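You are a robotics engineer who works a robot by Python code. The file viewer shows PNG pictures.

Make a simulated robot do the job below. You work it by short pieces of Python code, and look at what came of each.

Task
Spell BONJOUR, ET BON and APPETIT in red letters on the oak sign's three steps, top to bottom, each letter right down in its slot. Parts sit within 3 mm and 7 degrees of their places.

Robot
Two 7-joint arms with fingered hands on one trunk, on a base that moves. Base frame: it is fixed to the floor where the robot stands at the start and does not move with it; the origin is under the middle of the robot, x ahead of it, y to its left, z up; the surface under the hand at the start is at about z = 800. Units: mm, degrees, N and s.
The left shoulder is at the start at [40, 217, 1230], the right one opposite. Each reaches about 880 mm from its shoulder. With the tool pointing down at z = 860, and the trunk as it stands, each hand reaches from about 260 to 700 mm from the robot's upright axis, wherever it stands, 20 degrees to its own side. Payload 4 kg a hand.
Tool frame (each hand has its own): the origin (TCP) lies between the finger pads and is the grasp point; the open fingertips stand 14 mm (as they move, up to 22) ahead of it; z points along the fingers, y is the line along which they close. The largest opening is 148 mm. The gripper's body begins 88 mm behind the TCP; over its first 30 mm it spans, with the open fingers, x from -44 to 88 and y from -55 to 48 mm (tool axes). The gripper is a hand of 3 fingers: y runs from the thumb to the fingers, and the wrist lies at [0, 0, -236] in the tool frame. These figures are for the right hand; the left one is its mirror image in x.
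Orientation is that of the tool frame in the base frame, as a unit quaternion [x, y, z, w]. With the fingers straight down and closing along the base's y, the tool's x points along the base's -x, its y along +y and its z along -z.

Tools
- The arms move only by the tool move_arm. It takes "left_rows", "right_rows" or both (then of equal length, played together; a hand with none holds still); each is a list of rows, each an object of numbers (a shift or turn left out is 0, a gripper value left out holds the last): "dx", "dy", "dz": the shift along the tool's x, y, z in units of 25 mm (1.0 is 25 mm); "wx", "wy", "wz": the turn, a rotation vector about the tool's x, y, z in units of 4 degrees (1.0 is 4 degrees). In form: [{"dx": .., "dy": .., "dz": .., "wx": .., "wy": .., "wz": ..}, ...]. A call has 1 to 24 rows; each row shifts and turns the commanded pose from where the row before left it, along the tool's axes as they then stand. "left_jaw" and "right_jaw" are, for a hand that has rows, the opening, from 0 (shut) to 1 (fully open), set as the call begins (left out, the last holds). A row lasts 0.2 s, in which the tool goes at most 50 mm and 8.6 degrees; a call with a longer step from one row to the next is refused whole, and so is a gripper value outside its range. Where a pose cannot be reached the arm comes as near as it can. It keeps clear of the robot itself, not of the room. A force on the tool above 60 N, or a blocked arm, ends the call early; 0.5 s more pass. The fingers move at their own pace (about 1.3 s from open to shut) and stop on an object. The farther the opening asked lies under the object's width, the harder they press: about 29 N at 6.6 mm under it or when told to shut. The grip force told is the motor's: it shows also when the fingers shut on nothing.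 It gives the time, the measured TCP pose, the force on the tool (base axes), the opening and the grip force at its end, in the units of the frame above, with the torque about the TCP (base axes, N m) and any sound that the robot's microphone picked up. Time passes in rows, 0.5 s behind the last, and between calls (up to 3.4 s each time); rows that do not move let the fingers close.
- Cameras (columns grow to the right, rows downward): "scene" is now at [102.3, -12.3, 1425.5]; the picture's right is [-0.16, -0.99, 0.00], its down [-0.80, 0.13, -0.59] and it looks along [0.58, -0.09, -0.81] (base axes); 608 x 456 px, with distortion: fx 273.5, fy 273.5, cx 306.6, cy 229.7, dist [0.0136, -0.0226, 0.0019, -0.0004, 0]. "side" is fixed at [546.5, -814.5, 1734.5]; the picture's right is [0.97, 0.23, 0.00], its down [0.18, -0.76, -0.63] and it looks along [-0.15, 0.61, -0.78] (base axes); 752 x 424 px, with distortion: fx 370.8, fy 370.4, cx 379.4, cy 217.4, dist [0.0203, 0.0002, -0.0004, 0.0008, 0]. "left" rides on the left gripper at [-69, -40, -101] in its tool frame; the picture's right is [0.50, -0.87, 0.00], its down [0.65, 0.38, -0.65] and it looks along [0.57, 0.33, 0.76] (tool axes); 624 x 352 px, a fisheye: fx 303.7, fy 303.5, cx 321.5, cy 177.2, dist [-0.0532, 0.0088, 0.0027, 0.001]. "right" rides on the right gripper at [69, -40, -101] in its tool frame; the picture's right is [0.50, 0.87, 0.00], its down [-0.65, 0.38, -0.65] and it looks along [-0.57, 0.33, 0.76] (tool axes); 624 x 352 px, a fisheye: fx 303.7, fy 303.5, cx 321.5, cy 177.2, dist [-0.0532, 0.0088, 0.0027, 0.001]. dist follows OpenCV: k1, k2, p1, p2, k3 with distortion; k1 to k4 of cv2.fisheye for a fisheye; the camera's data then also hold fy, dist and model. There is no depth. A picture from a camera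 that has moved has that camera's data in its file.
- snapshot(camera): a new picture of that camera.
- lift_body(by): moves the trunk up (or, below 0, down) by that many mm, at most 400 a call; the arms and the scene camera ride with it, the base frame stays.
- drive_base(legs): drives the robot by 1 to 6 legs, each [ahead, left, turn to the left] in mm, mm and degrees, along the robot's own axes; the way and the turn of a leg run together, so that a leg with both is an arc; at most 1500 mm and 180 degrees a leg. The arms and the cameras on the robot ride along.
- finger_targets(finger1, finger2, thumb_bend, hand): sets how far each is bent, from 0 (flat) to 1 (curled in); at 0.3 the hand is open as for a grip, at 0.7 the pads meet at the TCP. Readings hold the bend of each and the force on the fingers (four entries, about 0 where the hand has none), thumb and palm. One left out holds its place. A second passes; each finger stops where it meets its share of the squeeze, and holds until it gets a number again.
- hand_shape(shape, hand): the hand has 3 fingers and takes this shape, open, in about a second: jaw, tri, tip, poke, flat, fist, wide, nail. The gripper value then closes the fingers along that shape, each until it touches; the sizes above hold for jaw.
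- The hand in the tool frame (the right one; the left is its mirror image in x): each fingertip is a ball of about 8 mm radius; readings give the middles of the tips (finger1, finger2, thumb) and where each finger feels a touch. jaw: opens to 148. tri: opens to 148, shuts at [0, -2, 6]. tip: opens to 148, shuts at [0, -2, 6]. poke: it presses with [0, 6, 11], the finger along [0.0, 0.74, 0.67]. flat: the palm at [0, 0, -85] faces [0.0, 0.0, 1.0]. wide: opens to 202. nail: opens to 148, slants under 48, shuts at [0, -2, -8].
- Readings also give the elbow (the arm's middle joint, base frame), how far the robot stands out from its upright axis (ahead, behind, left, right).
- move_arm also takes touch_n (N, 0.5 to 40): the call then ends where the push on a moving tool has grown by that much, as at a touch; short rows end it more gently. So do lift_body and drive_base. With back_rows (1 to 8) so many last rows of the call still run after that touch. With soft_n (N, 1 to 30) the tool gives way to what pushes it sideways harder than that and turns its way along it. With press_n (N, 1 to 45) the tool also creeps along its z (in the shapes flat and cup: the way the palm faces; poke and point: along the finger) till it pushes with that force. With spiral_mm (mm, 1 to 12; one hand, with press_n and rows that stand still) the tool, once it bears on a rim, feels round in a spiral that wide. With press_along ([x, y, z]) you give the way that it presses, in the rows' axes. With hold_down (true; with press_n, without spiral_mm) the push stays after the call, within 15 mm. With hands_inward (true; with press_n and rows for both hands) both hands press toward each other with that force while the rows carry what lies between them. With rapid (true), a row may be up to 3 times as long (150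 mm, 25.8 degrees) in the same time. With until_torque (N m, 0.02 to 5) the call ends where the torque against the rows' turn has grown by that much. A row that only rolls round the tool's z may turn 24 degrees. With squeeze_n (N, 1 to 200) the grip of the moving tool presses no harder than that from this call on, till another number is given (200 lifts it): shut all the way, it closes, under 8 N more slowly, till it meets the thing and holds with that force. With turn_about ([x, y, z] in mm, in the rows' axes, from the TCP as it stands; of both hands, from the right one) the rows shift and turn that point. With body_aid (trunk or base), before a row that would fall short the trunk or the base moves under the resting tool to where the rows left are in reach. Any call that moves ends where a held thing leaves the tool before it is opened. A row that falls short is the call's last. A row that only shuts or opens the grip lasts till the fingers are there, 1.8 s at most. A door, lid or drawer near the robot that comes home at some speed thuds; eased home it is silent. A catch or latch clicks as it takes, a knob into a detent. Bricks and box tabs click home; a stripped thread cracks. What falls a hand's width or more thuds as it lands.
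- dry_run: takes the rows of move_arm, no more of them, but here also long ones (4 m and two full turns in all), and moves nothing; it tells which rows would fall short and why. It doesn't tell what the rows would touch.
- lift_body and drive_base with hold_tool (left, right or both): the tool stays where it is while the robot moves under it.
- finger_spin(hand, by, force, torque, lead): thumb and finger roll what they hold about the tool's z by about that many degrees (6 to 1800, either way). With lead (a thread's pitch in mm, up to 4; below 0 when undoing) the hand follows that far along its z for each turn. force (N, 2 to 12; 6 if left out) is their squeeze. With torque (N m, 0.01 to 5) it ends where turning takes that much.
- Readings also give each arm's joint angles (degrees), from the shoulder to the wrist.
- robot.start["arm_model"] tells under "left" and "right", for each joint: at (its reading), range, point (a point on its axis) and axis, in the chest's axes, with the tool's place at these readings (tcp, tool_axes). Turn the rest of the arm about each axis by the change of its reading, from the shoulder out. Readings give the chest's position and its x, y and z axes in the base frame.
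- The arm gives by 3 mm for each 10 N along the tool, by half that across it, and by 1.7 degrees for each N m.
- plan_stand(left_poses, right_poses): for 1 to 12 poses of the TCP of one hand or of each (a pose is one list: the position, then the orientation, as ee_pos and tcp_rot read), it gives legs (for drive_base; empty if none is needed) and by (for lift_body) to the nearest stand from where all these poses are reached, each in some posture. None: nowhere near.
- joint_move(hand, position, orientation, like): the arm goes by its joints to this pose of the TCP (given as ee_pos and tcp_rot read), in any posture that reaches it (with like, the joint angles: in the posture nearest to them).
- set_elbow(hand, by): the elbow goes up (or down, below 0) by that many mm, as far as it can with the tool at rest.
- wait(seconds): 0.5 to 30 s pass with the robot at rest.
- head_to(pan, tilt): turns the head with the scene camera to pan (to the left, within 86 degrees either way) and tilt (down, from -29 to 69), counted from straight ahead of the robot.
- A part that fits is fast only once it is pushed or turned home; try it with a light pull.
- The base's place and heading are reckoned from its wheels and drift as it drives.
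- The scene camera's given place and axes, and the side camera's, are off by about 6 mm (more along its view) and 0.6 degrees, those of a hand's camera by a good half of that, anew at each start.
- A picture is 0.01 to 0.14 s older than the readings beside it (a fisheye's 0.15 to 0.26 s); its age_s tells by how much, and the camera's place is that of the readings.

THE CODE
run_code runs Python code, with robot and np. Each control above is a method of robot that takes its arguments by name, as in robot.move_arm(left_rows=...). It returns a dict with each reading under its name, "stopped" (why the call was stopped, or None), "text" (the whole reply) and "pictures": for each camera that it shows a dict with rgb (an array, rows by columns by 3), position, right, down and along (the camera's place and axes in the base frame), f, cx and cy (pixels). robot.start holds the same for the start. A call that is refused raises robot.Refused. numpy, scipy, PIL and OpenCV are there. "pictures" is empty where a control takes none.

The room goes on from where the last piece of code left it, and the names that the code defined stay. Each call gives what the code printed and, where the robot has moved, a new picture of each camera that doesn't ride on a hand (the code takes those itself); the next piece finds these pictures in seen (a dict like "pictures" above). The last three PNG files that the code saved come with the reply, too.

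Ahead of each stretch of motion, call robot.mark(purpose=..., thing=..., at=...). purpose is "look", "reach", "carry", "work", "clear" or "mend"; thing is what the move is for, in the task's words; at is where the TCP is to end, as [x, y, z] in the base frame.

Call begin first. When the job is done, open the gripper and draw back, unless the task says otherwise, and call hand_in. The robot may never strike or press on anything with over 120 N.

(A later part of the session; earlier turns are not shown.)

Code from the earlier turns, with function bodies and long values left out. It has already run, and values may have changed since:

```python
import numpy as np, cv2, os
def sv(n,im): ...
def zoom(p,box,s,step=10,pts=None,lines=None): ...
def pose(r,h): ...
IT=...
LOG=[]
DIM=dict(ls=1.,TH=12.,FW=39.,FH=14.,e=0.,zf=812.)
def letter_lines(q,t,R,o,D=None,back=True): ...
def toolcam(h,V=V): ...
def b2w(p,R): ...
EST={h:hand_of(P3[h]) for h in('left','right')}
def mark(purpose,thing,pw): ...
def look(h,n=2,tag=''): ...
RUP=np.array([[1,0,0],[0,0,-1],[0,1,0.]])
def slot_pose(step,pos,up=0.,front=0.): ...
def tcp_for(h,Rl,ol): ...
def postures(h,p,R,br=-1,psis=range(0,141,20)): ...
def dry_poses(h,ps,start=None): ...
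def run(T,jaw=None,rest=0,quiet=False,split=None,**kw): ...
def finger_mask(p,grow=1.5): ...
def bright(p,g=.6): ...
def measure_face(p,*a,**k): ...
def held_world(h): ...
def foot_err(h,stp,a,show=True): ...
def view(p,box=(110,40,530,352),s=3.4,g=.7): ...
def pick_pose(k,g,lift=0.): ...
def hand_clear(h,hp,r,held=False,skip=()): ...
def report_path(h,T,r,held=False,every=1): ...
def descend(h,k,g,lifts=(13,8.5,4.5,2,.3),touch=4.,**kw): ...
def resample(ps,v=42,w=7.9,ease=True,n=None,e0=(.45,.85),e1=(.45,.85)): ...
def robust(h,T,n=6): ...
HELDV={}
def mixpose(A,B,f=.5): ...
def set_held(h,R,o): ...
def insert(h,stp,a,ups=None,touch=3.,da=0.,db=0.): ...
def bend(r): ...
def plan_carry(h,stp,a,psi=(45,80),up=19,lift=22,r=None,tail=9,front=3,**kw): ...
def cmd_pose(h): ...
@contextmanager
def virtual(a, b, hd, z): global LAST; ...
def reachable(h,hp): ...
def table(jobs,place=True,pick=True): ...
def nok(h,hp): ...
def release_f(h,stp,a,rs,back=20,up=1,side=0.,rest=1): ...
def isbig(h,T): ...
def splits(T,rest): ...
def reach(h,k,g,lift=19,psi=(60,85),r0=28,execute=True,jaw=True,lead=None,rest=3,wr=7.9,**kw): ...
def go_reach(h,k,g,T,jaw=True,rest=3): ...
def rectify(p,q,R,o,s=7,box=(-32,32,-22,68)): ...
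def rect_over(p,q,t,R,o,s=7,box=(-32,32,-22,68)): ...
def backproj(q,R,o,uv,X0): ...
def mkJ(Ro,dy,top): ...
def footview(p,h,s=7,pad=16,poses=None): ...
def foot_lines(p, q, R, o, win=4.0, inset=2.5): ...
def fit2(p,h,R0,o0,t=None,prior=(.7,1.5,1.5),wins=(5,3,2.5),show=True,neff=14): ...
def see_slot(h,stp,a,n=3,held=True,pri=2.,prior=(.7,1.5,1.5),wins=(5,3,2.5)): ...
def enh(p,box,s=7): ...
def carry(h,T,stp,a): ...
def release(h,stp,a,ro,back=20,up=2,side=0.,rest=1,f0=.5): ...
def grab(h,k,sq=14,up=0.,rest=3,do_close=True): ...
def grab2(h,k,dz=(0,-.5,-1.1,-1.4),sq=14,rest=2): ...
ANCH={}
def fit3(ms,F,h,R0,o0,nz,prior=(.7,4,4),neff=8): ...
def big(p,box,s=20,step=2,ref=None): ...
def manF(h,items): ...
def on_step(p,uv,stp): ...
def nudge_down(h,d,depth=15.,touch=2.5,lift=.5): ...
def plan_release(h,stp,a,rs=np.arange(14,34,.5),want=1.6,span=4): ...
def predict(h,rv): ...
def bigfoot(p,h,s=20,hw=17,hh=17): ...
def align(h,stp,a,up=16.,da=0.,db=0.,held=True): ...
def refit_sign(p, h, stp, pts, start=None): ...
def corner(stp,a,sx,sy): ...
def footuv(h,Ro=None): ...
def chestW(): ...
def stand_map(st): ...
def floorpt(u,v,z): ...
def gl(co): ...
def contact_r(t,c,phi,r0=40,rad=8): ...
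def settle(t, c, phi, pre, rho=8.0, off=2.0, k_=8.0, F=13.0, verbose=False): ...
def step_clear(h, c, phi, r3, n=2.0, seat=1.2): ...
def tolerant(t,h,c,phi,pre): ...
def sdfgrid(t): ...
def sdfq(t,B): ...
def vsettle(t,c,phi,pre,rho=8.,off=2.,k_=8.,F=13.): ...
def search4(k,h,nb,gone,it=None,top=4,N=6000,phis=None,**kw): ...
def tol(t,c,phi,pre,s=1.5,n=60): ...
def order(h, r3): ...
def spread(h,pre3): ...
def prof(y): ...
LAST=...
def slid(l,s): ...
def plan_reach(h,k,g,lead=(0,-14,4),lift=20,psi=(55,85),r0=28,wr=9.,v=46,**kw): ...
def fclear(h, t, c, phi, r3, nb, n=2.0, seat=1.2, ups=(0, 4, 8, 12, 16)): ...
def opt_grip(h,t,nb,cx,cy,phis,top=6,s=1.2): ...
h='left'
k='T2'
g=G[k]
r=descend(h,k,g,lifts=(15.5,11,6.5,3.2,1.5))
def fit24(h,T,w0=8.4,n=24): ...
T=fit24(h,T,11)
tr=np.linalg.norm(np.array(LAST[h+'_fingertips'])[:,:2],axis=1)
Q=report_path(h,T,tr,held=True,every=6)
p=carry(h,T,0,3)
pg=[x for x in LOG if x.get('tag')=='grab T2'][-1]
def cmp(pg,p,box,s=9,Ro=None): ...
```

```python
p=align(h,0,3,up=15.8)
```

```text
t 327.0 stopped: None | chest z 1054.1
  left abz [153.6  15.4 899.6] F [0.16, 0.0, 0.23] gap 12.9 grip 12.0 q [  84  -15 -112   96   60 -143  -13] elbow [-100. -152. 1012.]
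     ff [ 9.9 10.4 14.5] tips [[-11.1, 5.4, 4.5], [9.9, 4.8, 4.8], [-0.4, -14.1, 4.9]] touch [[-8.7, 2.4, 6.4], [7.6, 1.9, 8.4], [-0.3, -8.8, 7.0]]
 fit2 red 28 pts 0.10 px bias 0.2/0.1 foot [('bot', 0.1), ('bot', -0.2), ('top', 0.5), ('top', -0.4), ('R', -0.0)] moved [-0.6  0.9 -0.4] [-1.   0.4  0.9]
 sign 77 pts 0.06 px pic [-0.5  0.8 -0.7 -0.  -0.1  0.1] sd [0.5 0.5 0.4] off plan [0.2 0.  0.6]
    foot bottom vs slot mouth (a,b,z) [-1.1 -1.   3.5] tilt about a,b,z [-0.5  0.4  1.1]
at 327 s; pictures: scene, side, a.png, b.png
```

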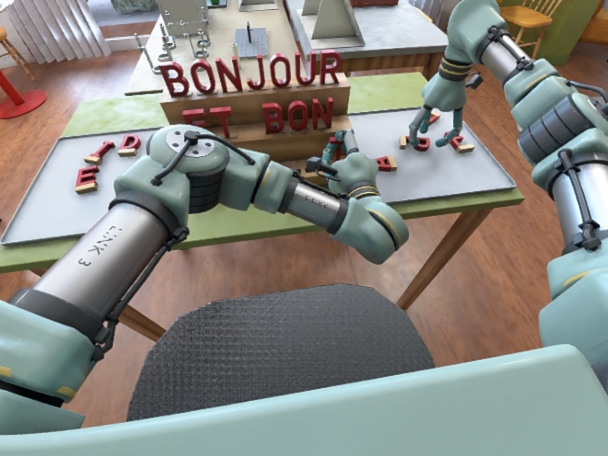

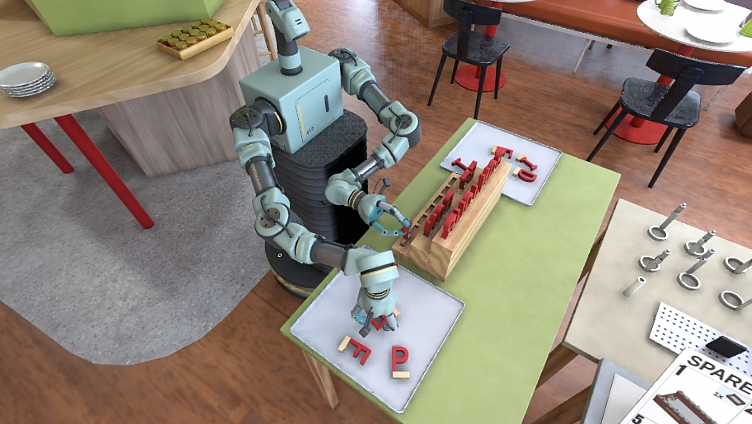

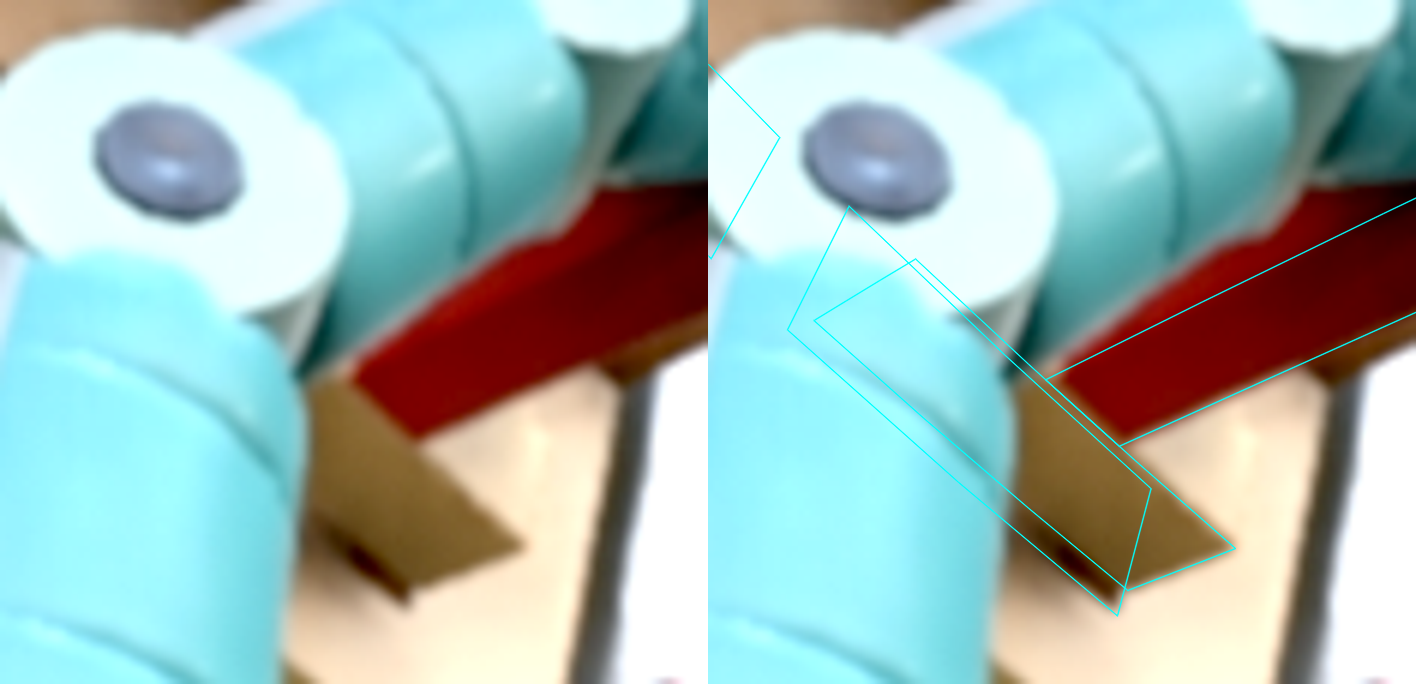

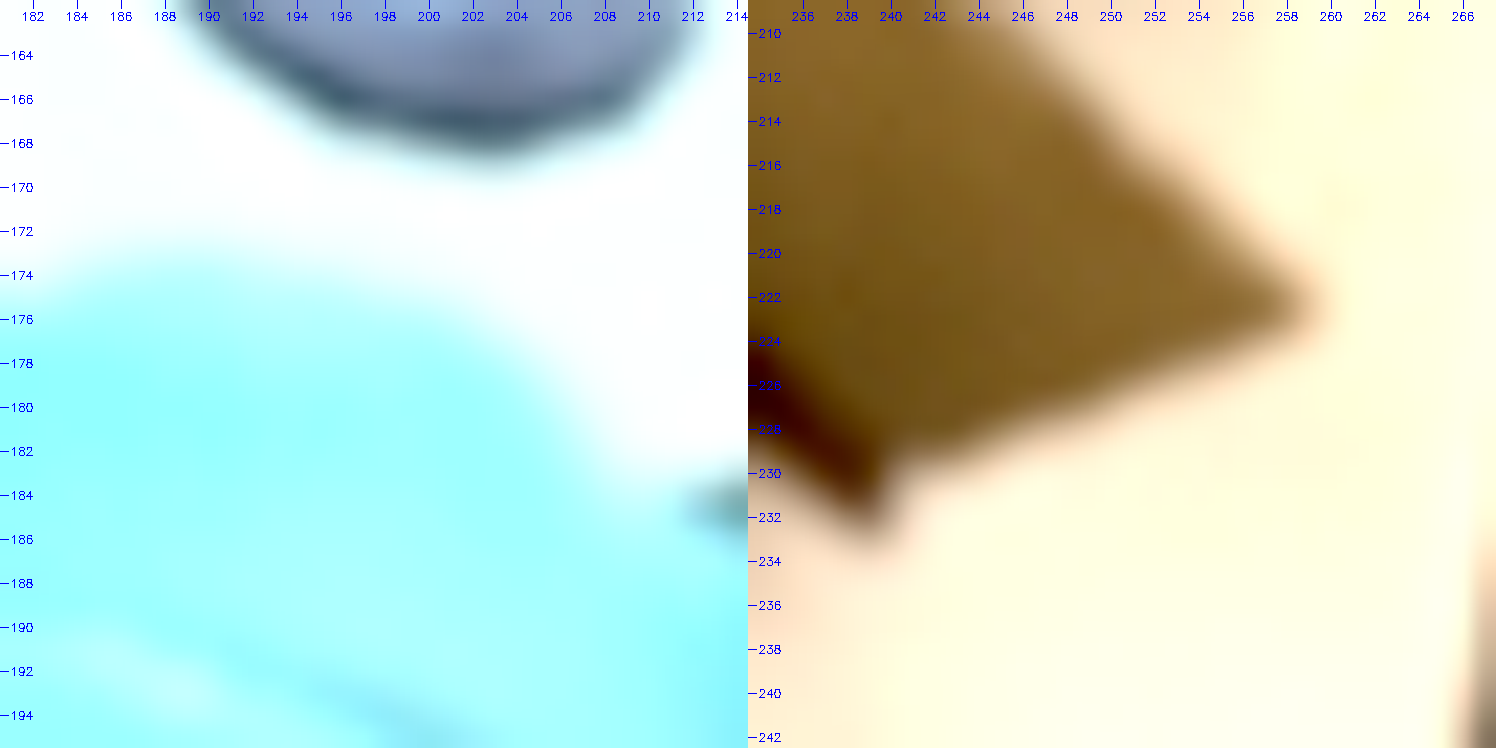

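```python
def insert2(h,stp,a,touch=2.5,da=0.,db=0.,span=.6):
    z0=b2w(*pose(LAST,h))[0][2]; e0=foot_err(h,stp,a,False)[0]; R,o=held_world(h); cam=EST[h][0]+EST[h][1]@toolcam(h)['position']; ray=o+R@[0,-DIM['FH'],0]-cam; s=ray[:2]/-ray[2]; s=s/max(1,np.abs(s).max()/1.3)
    zs=[z for z in(4.6,3.3,2.1,1.2) if z<e0[2]-.5]+[.5,-.1,-.7,-1.6,-4,-7,-9.7,-11.2,-12.2,-13.2,-14.2,-15.2,-16.2]
    off=lambda z:-s*np.interp(z,[-7,-1.6,-span,span,9],[0,-span*.8,-span,span,span])
    T=[tcp_for(h,RUP,slot_pose(stp,a,z+DIM['FH'])[1]+[da+off(z)[0],db+off(z)[1],0]) for z in zs]
    r=run({h:T},touch_n=touch); dz=b2w(*pose(r,h))[0][2]-z0; print('   went down %.1f -> foot bottom at %.1f'%(-dz,e0[2]+dz)); return r
hsT=[x for x in LOG if x.get('held') and x['held'][0]=='T2']
set_held(h,*mixpose(hsT[-2]['held'][1:],hsT[-1]['held'][1:],.55)); foot_err(h,0,3)
r=insert2(h,0,3)
p=look(h,3,'ins'); sv('a.png',big(p,(190,170,300,260),10,4,(215,190,280,250)))
```

```text
foot bottom vs slot mouth (a,b,z) [-0.5 -0.5  3.4] tilt about a,b,z [-0.3  0.2  0.7]
t 329.0 stopped: stopped in row 7 (left hand): the force on the tool changed by as much as was asked; the commanded pose now lies on the row's line, as far along as the tool got | chest z 1054.1
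  left abz [153.8  15.7 895.5] F [-0.2, -0.5, -0.4] gap 12.9 grip 11.8 q [  84  -15 -113   95   58 -142  -13] elbow [-103. -151. 1010.]
     ff [10.3 10.7 14.9] tips [[-11.1, 5.4, 4.5], [9.2, 5.4, 5.2], [-0.1, -13.7, 5.0]] touch [[-9.9, 1.7, 6.5], [7.7, 1.6, 8.5], [0.2, -9.2, 5.7]]
!! left stopped in row 7 (left hand): the force on the tool changed by as much as was asked; the commanded pose now lies on the row's line, as far along as the tool got off by [ 0.07  2.78 16.46]
   went down 4.1 -> foot bottom at -0.7
at 329 s; pictures: scene, side, a.png
```

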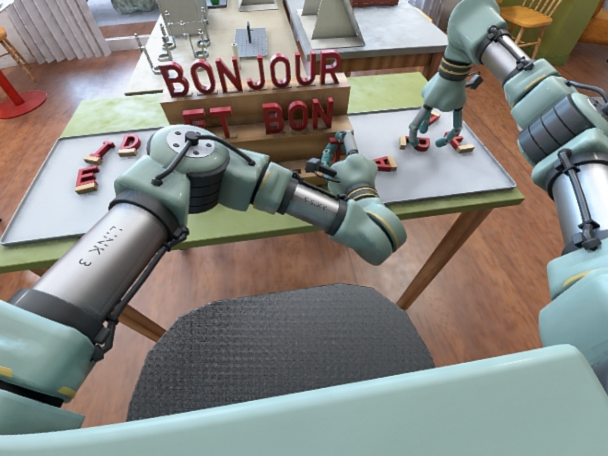

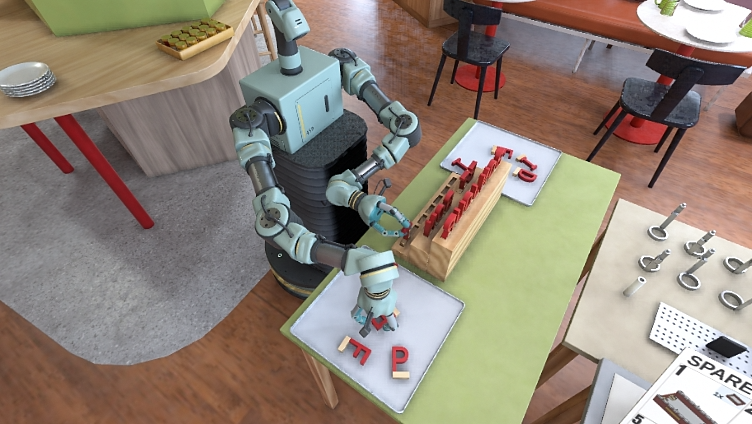

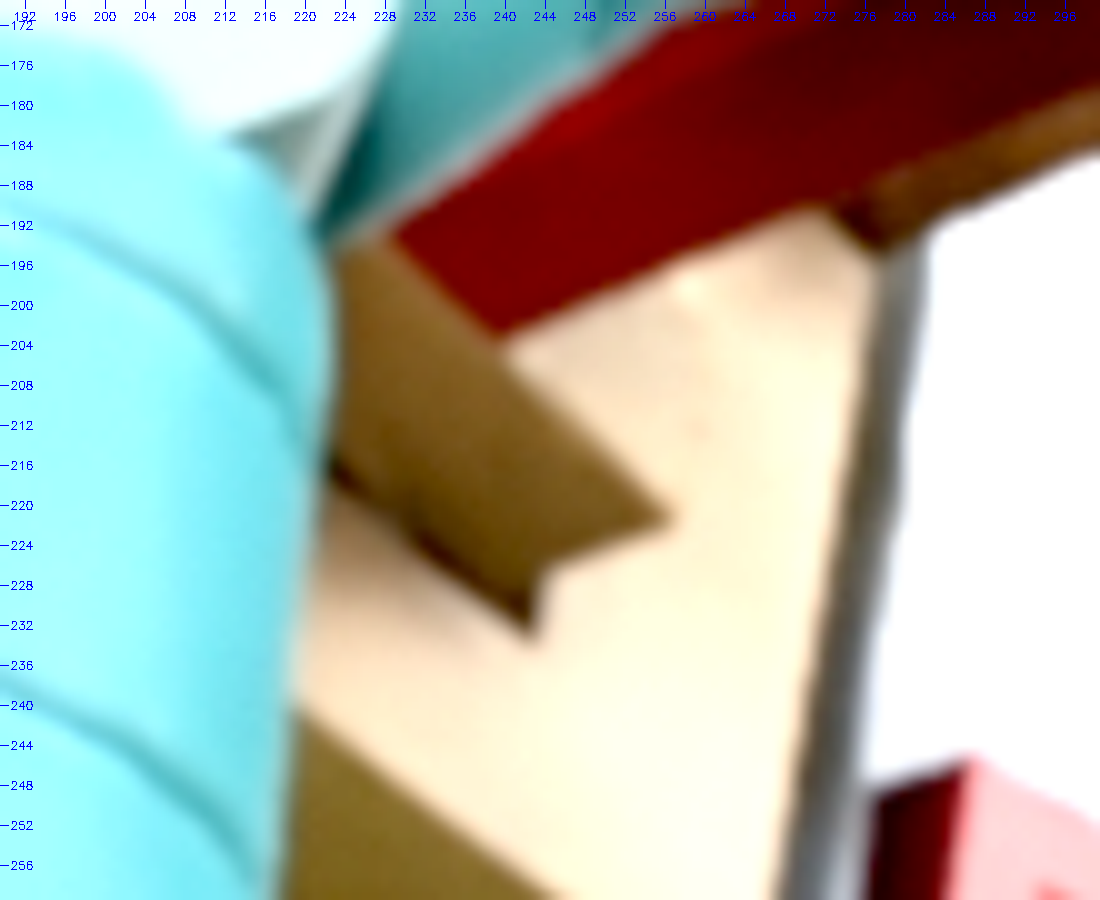

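```python
EST[h]=cmd_pose(h); p=see_slot(h,0,3,n=8,prior=(.4,2,2)); print(footuv(h))
sv('a.png',footview(p,h,7)); sv('b.png',big(p,(216,200,266,240),24,2,(218,200,250,232)))
```

```text
fit2 red 26 pts 0.17 px bias 0.4/0.9 foot [('bot', -0.1), ('bot', -0.1), ('top', 0.2), ('top', -0.4), ('R', -0.0)] moved [-1.2  0.7 -2.8] [-3.1  0.7  1.4]
 sign 76 pts 0.07 px pic [-0.5  0.4  0.3 -0.   0.   0. ] sd [0.5 0.5 0.5] off plan [ 0.8 -1.9 -1.1]
    foot bottom vs slot mouth (a,b,z) [-3.8 -0.5  0.9] tilt about a,b,z [-1.1  3.   0.8]
[[203.6, 171.4], [255.4, 221.6], [236.6, 228.4]]
at 329 s; pictures: scene, side, a.png, b.png
```

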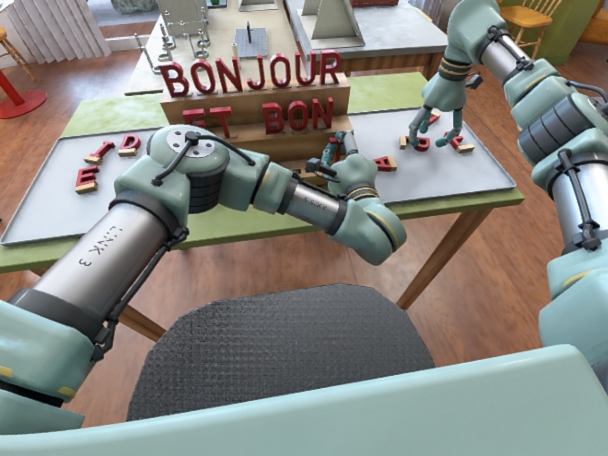

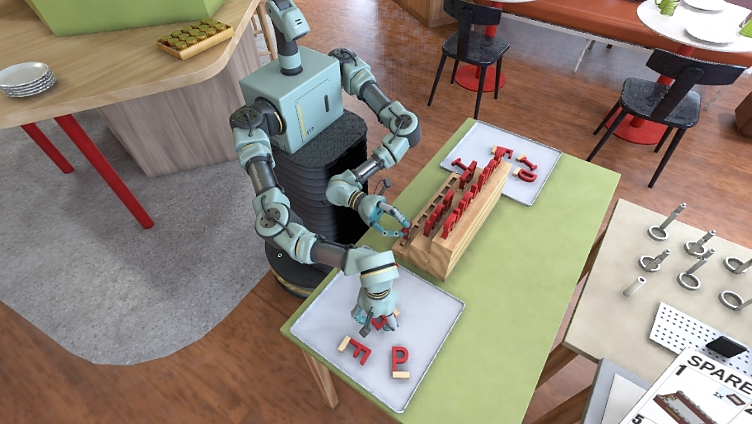

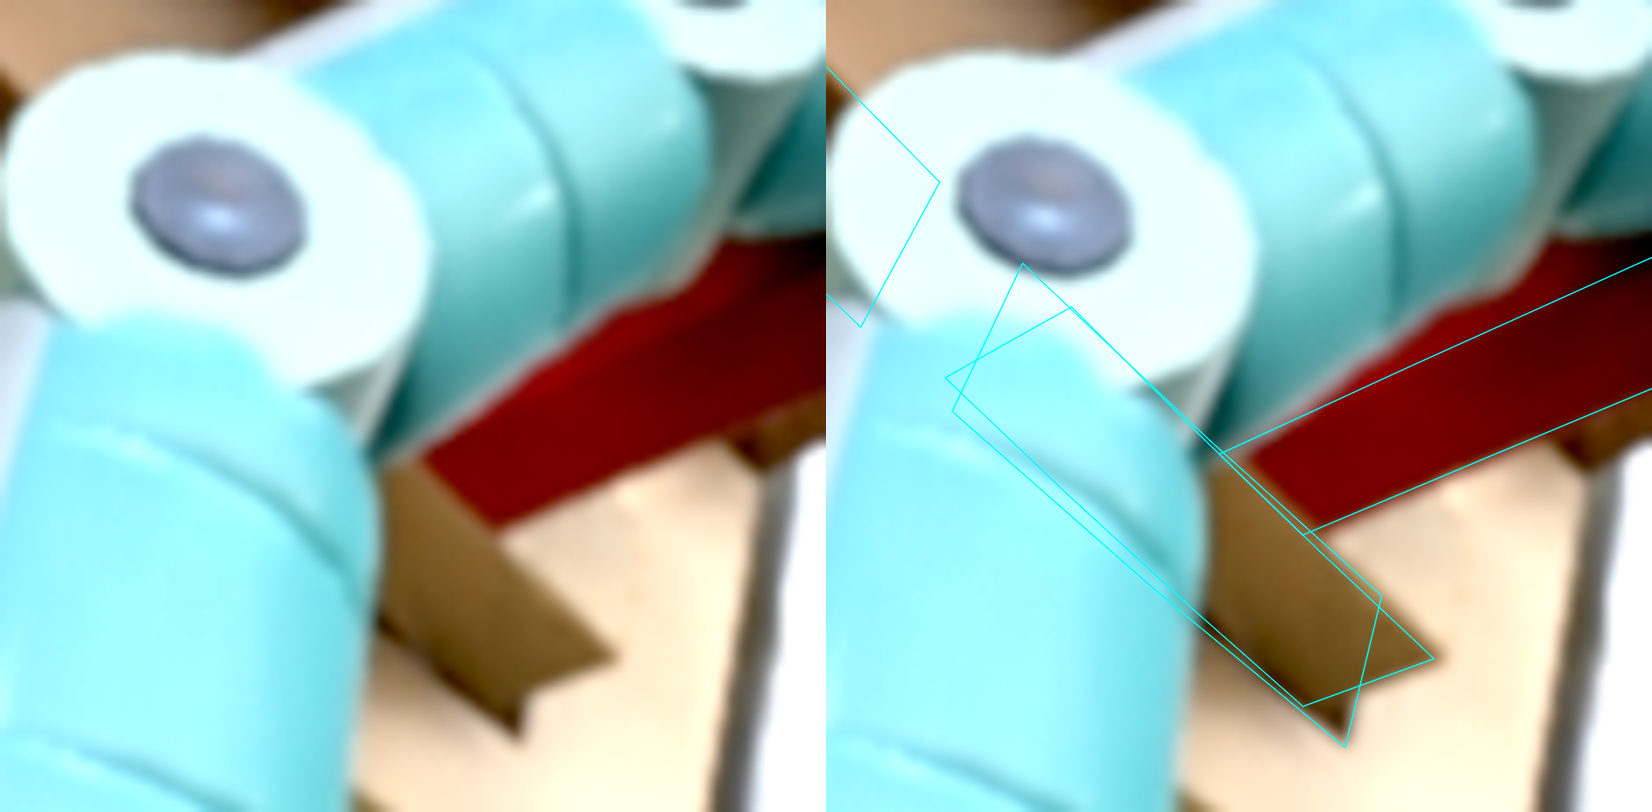

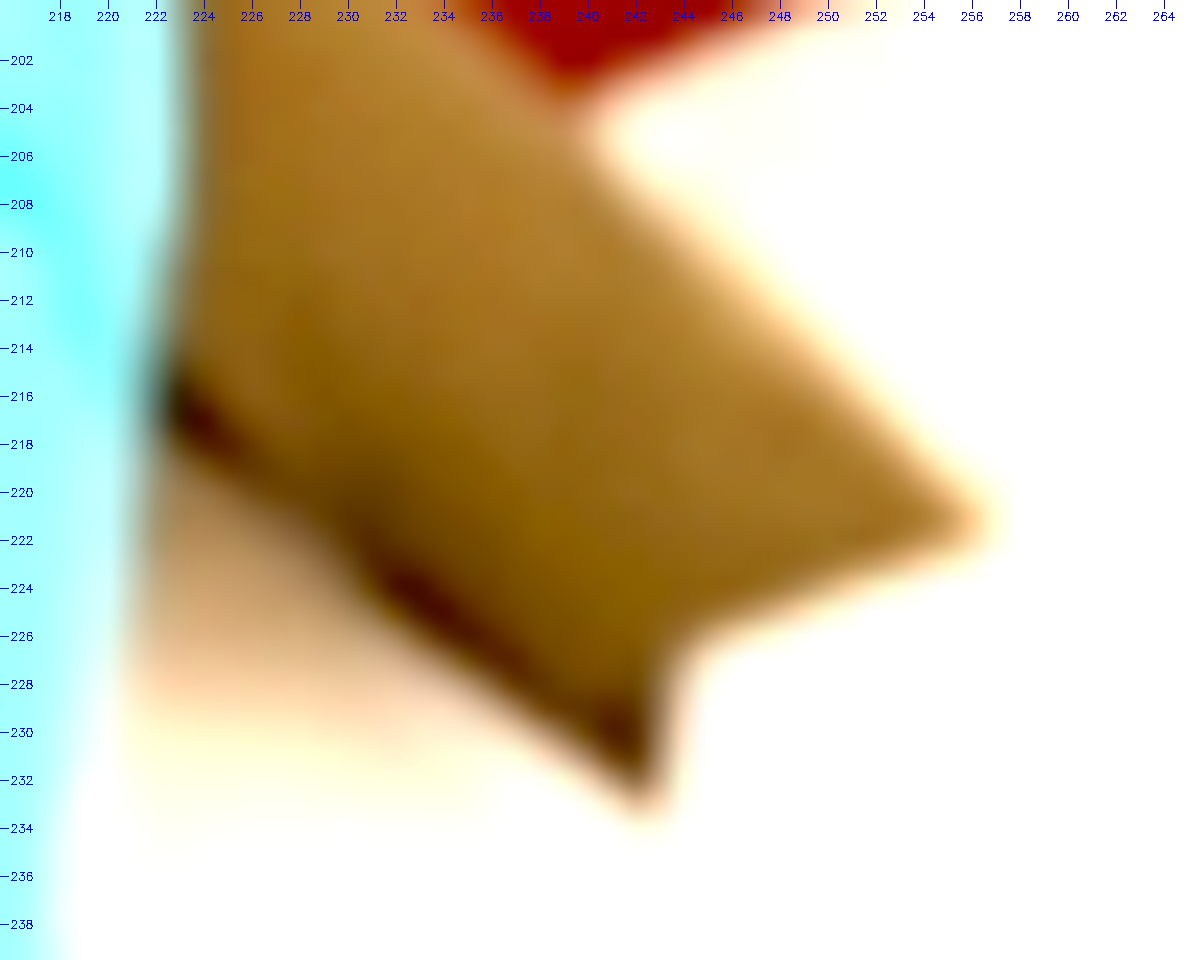

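```python
print(on_step(p,[(239.5,228.3),(243,234)],0).round(1),corner(0,3,1,-1))
R0_,o0_=mixpose(hsT[-2]['held'][1:],hsT[-1]['held'][1:],.55); set_held(h,R0_,o0_); predict(h,[0,0,-1.8]); R0_,o0_=HELDV[h]; print(footuv(h))
p['occ']=finger_mask(p); m_=measure_face(p,toolcam(h),'T',R0_,o0_,3)
F=manF(h,[('top',(243,208.0)),('top',(254,218.3)),('R',(246,226.2)),('R',(254,223.1))])
R1,o1=fit3([m_],F,h,R0_,o0_,ANCH[h],prior=(.4,1.,1.)); set_held(h,R1,o1); foot_err(h,0,3); print(footuv(h)); p['held']=('T2',R1,o1); sv('a.png',footview(p,h,6))
```

```text
[[170.6  14.7]
 [173.9  13. ]] (173.6, np.float64(13.232156820113918))
[[205.4, 171.9], [257.1, 221.7], [238.9, 228.2]]
26 0.15 [-0.4 -0.8 -0.6 -0.5 -0.5 -0.1 -0.   0. ] [('top', 0.1), ('top', -0.0), ('R', -0.1), ('R', 0.1)] TCP in letter [ 1.1 50.6  0.7]
    foot bottom vs slot mouth (a,b,z) [-2.4  0.5  1.2] tilt about a,b,z [-0.4  2.1 -0.3]
[[205.8, 171.1], [257.6, 221.8], [239.1, 228.6]]
at 329 s; pictures: a.png
```

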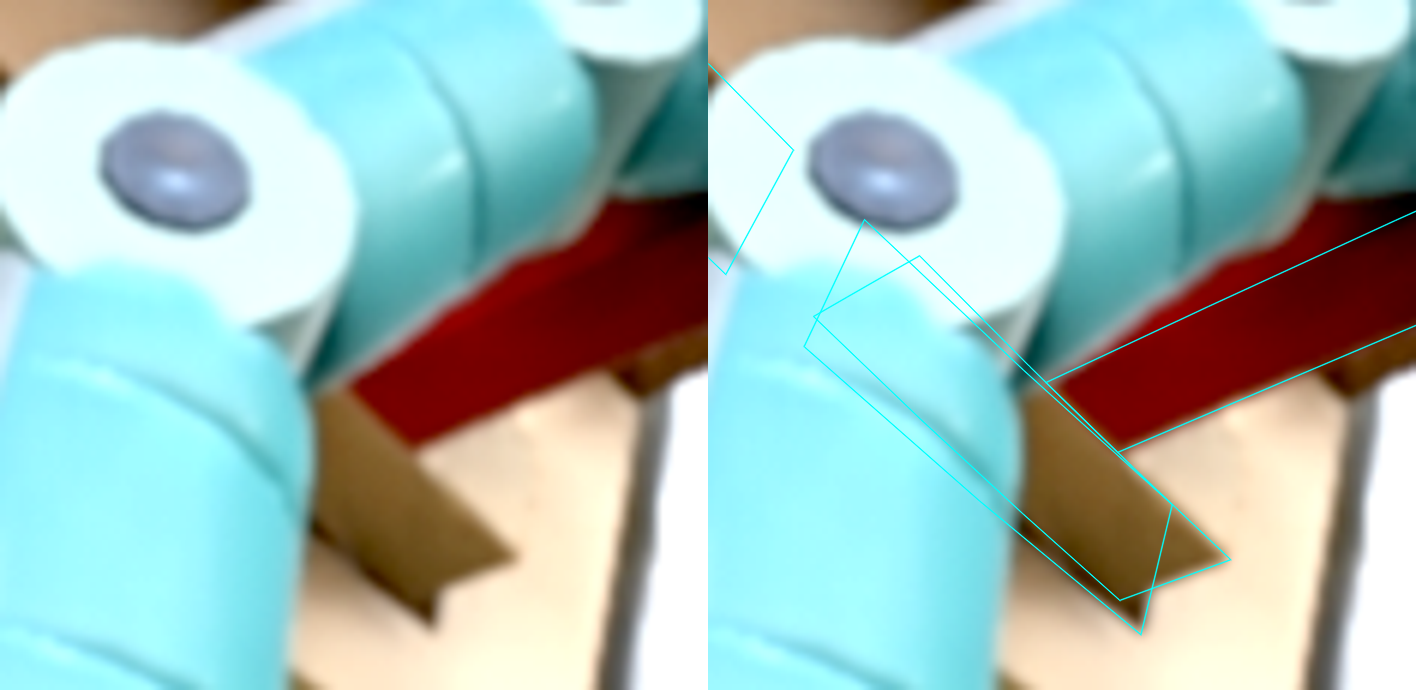

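```python
r=insert(h,0,3,ups=[15.0,14.6,13.8,13,12.2,11,9,6,3.5,2,1,0,-1,-2,-3],touch=2.5,da=.3,db=.3)
p=look(h,3,'ins'); sv('a.png',big(p,(190,170,300,260),10,4,(215,190,280,250)))
```

```text
t 331.9 stopped: stopped in row 12 (left hand): the force on the tool changed by as much as was asked; the commanded pose now lies on the row's line, as far along as the tool got | chest z 1054.1
  left abz [154.   14.4 884.7] F [-0.1, 0.2, -0.8] gap 12.9 grip 12.5 q [  83  -15 -113   94   56 -142  -11] elbow [ -98. -152.  999.]
     ff [ 9.9 10.5 14.6] tips [[-11.1, 5.4, 4.5], [8.9, 3.4, 4.1], [-0.1, -13.7, 5.0]] touch [[-8.6, 1.7, 7.2], [7.5, 0.9, 7.7], [-0.1, -9.4, 5.2]]
!! left stopped in row 12 (left hand): the force on the tool changed by as much as was asked; the commanded pose now lies on the row's line, as far along as the tool got off by [-0.49  1.05  6.53]
   went down 10.8 -> foot bottom at -9.6
at 332 s; pictures: scene, side, a.png
```

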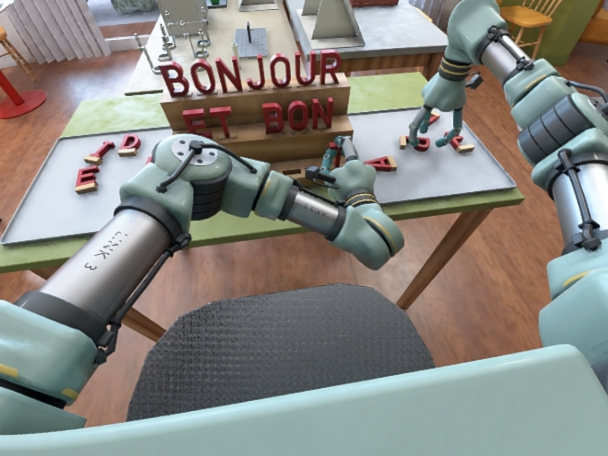

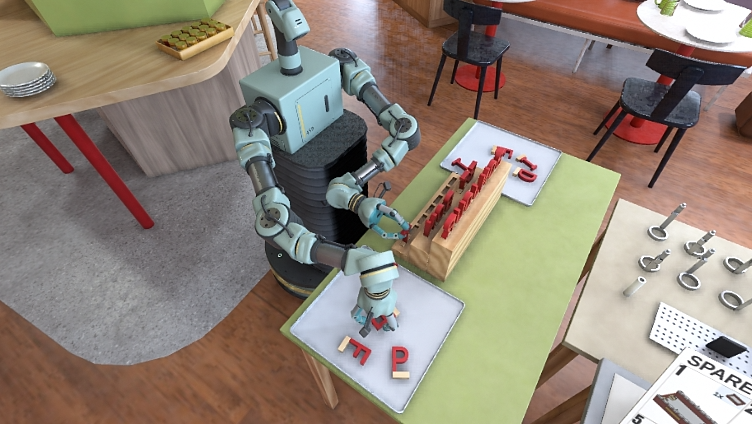

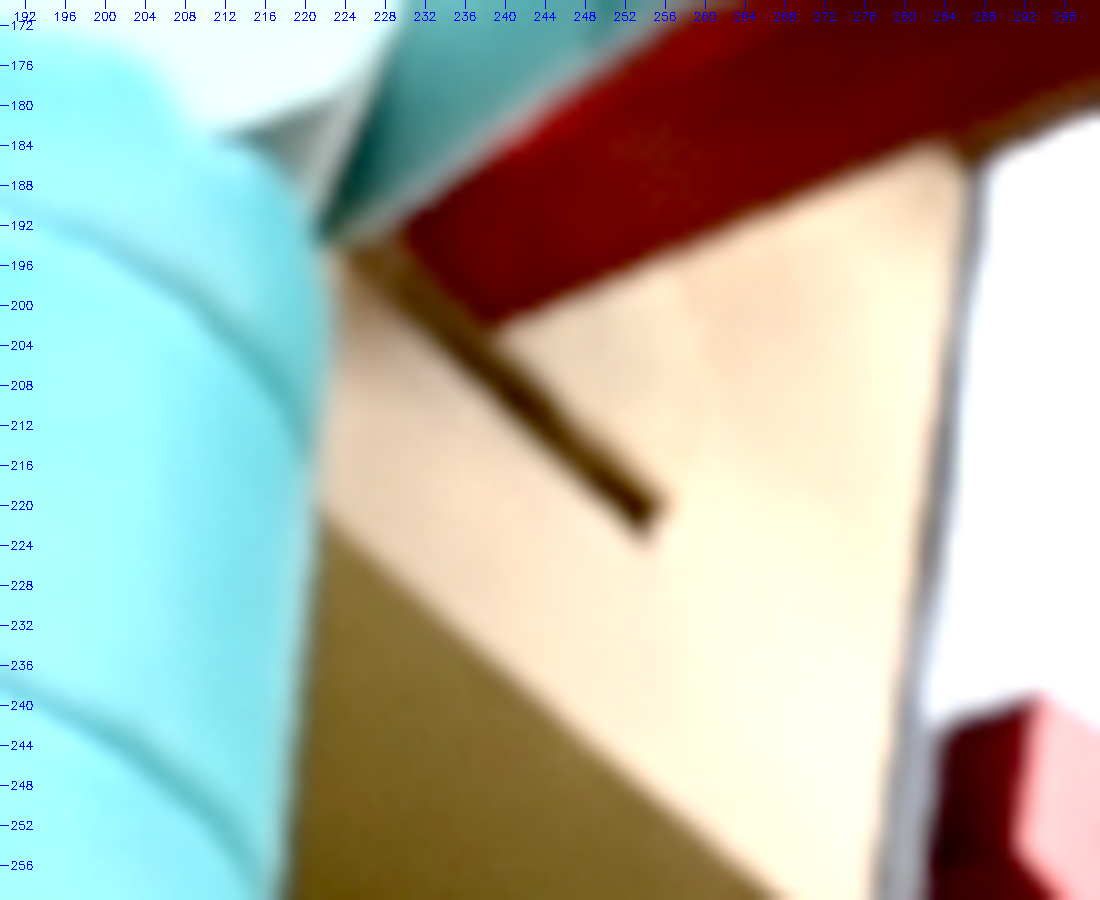

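```python
import inspect
h='left'
EST[h]=cmd_pose(h); rel=plan_release(h,0,3); print(rel)
s0=EST[h]
T=[(s0[0]+[rel[1]*f,-b,rel[2]*f],s0[1]) for b,f in((0,.5),(.3*21,.9),(.75*21,1),(21,1))]
print(dry_poses(h,T,EST[h]))
print(LAST['left_joint angles'],LAST['left_fingertips'])
for k in ['E1','T1','I','P2','A','Pf']: print(k,IT[k])
```

```text
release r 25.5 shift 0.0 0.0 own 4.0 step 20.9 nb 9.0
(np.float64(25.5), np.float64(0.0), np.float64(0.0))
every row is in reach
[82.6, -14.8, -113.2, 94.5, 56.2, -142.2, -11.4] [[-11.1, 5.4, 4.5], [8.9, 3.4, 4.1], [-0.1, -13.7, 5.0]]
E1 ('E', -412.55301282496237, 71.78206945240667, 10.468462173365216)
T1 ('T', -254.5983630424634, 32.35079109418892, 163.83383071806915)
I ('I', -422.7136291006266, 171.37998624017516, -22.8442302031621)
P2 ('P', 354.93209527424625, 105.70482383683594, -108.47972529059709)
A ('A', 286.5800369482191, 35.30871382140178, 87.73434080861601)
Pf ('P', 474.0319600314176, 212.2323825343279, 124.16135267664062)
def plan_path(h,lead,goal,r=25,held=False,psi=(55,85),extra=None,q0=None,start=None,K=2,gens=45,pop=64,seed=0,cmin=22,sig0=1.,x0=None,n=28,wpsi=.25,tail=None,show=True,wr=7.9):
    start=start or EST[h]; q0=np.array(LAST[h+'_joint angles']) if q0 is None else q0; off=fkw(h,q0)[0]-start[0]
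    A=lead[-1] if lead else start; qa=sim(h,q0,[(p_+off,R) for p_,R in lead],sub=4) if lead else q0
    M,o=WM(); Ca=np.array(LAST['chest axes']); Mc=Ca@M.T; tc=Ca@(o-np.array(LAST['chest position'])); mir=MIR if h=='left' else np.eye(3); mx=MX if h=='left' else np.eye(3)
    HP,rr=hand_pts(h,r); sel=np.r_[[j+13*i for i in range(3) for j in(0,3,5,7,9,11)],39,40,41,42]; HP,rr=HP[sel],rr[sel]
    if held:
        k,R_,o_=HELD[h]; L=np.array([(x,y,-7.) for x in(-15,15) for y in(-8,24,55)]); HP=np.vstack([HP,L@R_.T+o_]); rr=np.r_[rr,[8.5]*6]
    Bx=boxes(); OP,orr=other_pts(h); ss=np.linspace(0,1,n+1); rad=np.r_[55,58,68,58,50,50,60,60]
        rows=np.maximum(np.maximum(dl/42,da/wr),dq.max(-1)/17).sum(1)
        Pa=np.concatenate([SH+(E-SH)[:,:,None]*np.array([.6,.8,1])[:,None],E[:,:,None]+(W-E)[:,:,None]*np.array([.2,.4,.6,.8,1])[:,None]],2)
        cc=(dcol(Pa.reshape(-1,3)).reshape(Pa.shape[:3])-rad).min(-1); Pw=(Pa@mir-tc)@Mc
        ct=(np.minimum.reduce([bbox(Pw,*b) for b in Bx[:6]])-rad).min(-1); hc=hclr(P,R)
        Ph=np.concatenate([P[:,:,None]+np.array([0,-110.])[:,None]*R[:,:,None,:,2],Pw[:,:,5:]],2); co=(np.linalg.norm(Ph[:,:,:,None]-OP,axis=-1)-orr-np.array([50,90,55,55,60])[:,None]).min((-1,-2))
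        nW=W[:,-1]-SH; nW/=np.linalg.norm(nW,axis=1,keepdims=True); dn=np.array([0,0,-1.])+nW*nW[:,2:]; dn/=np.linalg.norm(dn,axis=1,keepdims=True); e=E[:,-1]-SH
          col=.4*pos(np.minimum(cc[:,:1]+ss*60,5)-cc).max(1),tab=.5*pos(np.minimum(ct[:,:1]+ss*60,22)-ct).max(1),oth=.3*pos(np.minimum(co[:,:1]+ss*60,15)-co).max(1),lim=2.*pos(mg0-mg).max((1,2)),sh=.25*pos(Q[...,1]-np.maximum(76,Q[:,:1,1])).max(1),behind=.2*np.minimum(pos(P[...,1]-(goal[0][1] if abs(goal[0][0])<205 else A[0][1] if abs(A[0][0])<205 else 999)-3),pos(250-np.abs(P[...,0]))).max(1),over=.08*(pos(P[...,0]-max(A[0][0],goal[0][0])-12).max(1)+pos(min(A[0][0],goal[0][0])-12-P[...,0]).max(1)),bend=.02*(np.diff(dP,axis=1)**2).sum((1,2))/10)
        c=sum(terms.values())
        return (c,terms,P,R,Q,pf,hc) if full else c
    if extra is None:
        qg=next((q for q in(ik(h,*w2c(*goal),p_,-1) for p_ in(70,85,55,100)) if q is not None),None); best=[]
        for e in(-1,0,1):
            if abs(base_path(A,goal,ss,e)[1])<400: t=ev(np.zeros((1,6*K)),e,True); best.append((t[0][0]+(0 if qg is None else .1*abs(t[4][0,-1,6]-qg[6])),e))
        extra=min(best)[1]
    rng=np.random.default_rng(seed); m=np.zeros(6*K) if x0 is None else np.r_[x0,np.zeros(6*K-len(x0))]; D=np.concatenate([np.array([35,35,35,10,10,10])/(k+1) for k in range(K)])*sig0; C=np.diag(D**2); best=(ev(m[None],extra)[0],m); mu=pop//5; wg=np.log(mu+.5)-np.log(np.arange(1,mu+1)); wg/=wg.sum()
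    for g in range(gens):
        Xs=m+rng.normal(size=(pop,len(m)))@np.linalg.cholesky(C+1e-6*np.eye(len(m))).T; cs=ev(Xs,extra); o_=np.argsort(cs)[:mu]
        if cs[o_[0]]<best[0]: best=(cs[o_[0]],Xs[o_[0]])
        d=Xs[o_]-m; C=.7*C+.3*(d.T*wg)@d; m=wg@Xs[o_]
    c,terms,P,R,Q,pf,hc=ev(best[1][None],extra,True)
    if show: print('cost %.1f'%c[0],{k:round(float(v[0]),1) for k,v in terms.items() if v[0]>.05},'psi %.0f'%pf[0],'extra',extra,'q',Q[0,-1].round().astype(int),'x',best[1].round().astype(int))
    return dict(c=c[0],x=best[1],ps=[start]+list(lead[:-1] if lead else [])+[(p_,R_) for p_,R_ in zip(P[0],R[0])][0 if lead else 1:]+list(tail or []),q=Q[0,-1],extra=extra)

at 332 s; pictures: scene, side
```

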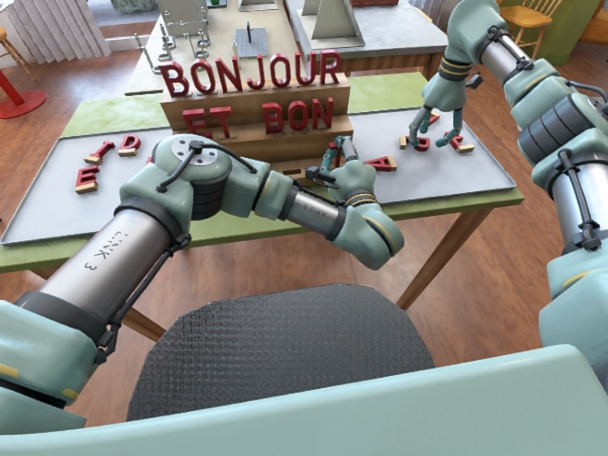

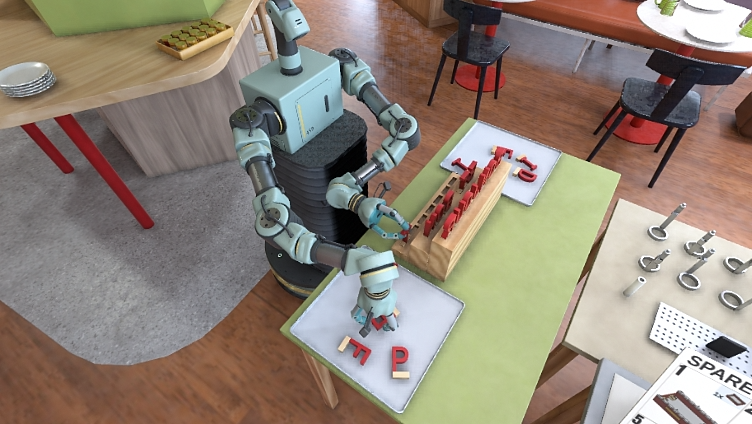

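```python
h='left'
r=release(h,0,3,rel[0],back=21,up=1.,side=0.,rest=3)
p=look(h,4,'after T2')
sv('b.png',view(p,s=2.6))
```

```text
t 334.4 stopped: None | chest z 1054.1
  left abz [152.4  -6.5 886.1] F [-0.24, 0.36, 0.43] gap 34.5 grip 0.1 q [  79  -14 -110   98   58 -151  -10] elbow [-101. -156.  975.]
     ff [0.  0.  0.1] tips [[-21.8, 13.8, 5.8], [21.7, 11.5, 6.0], [-0.1, -24.5, 6.2]] touch None
at 334 s; pictures: scene, side, b.png
```

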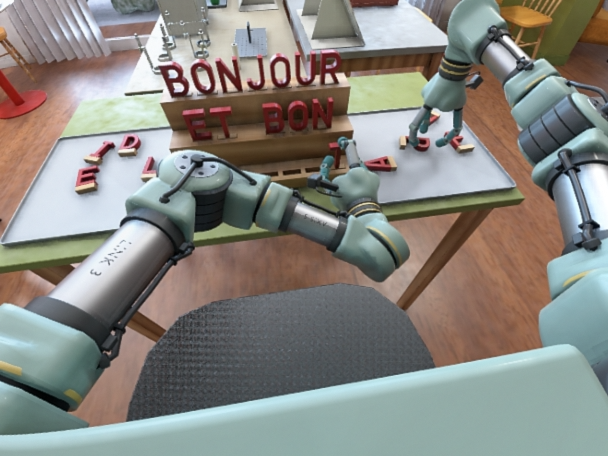

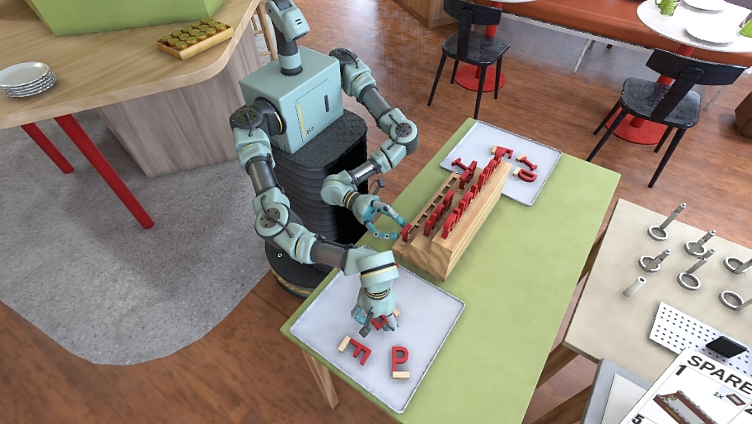

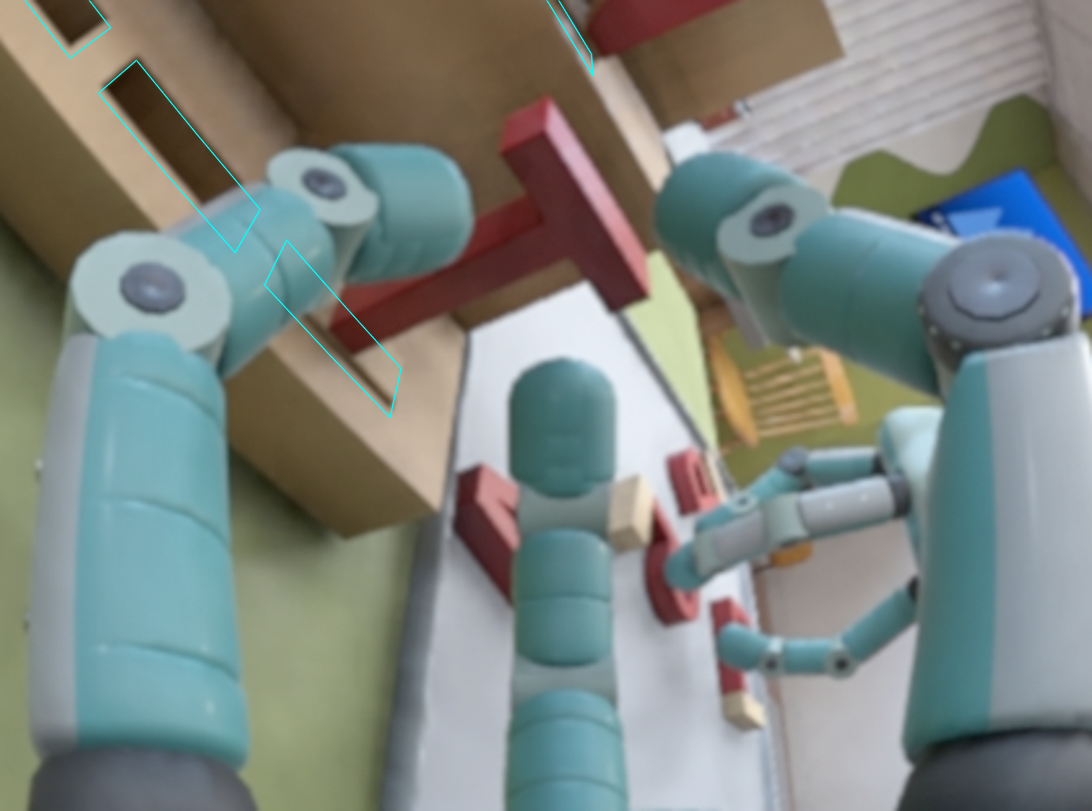

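```python
sv('a.png',big(p,(210,140,280,210),14,5))
```

```text
at 334 s; pictures: a.png
```

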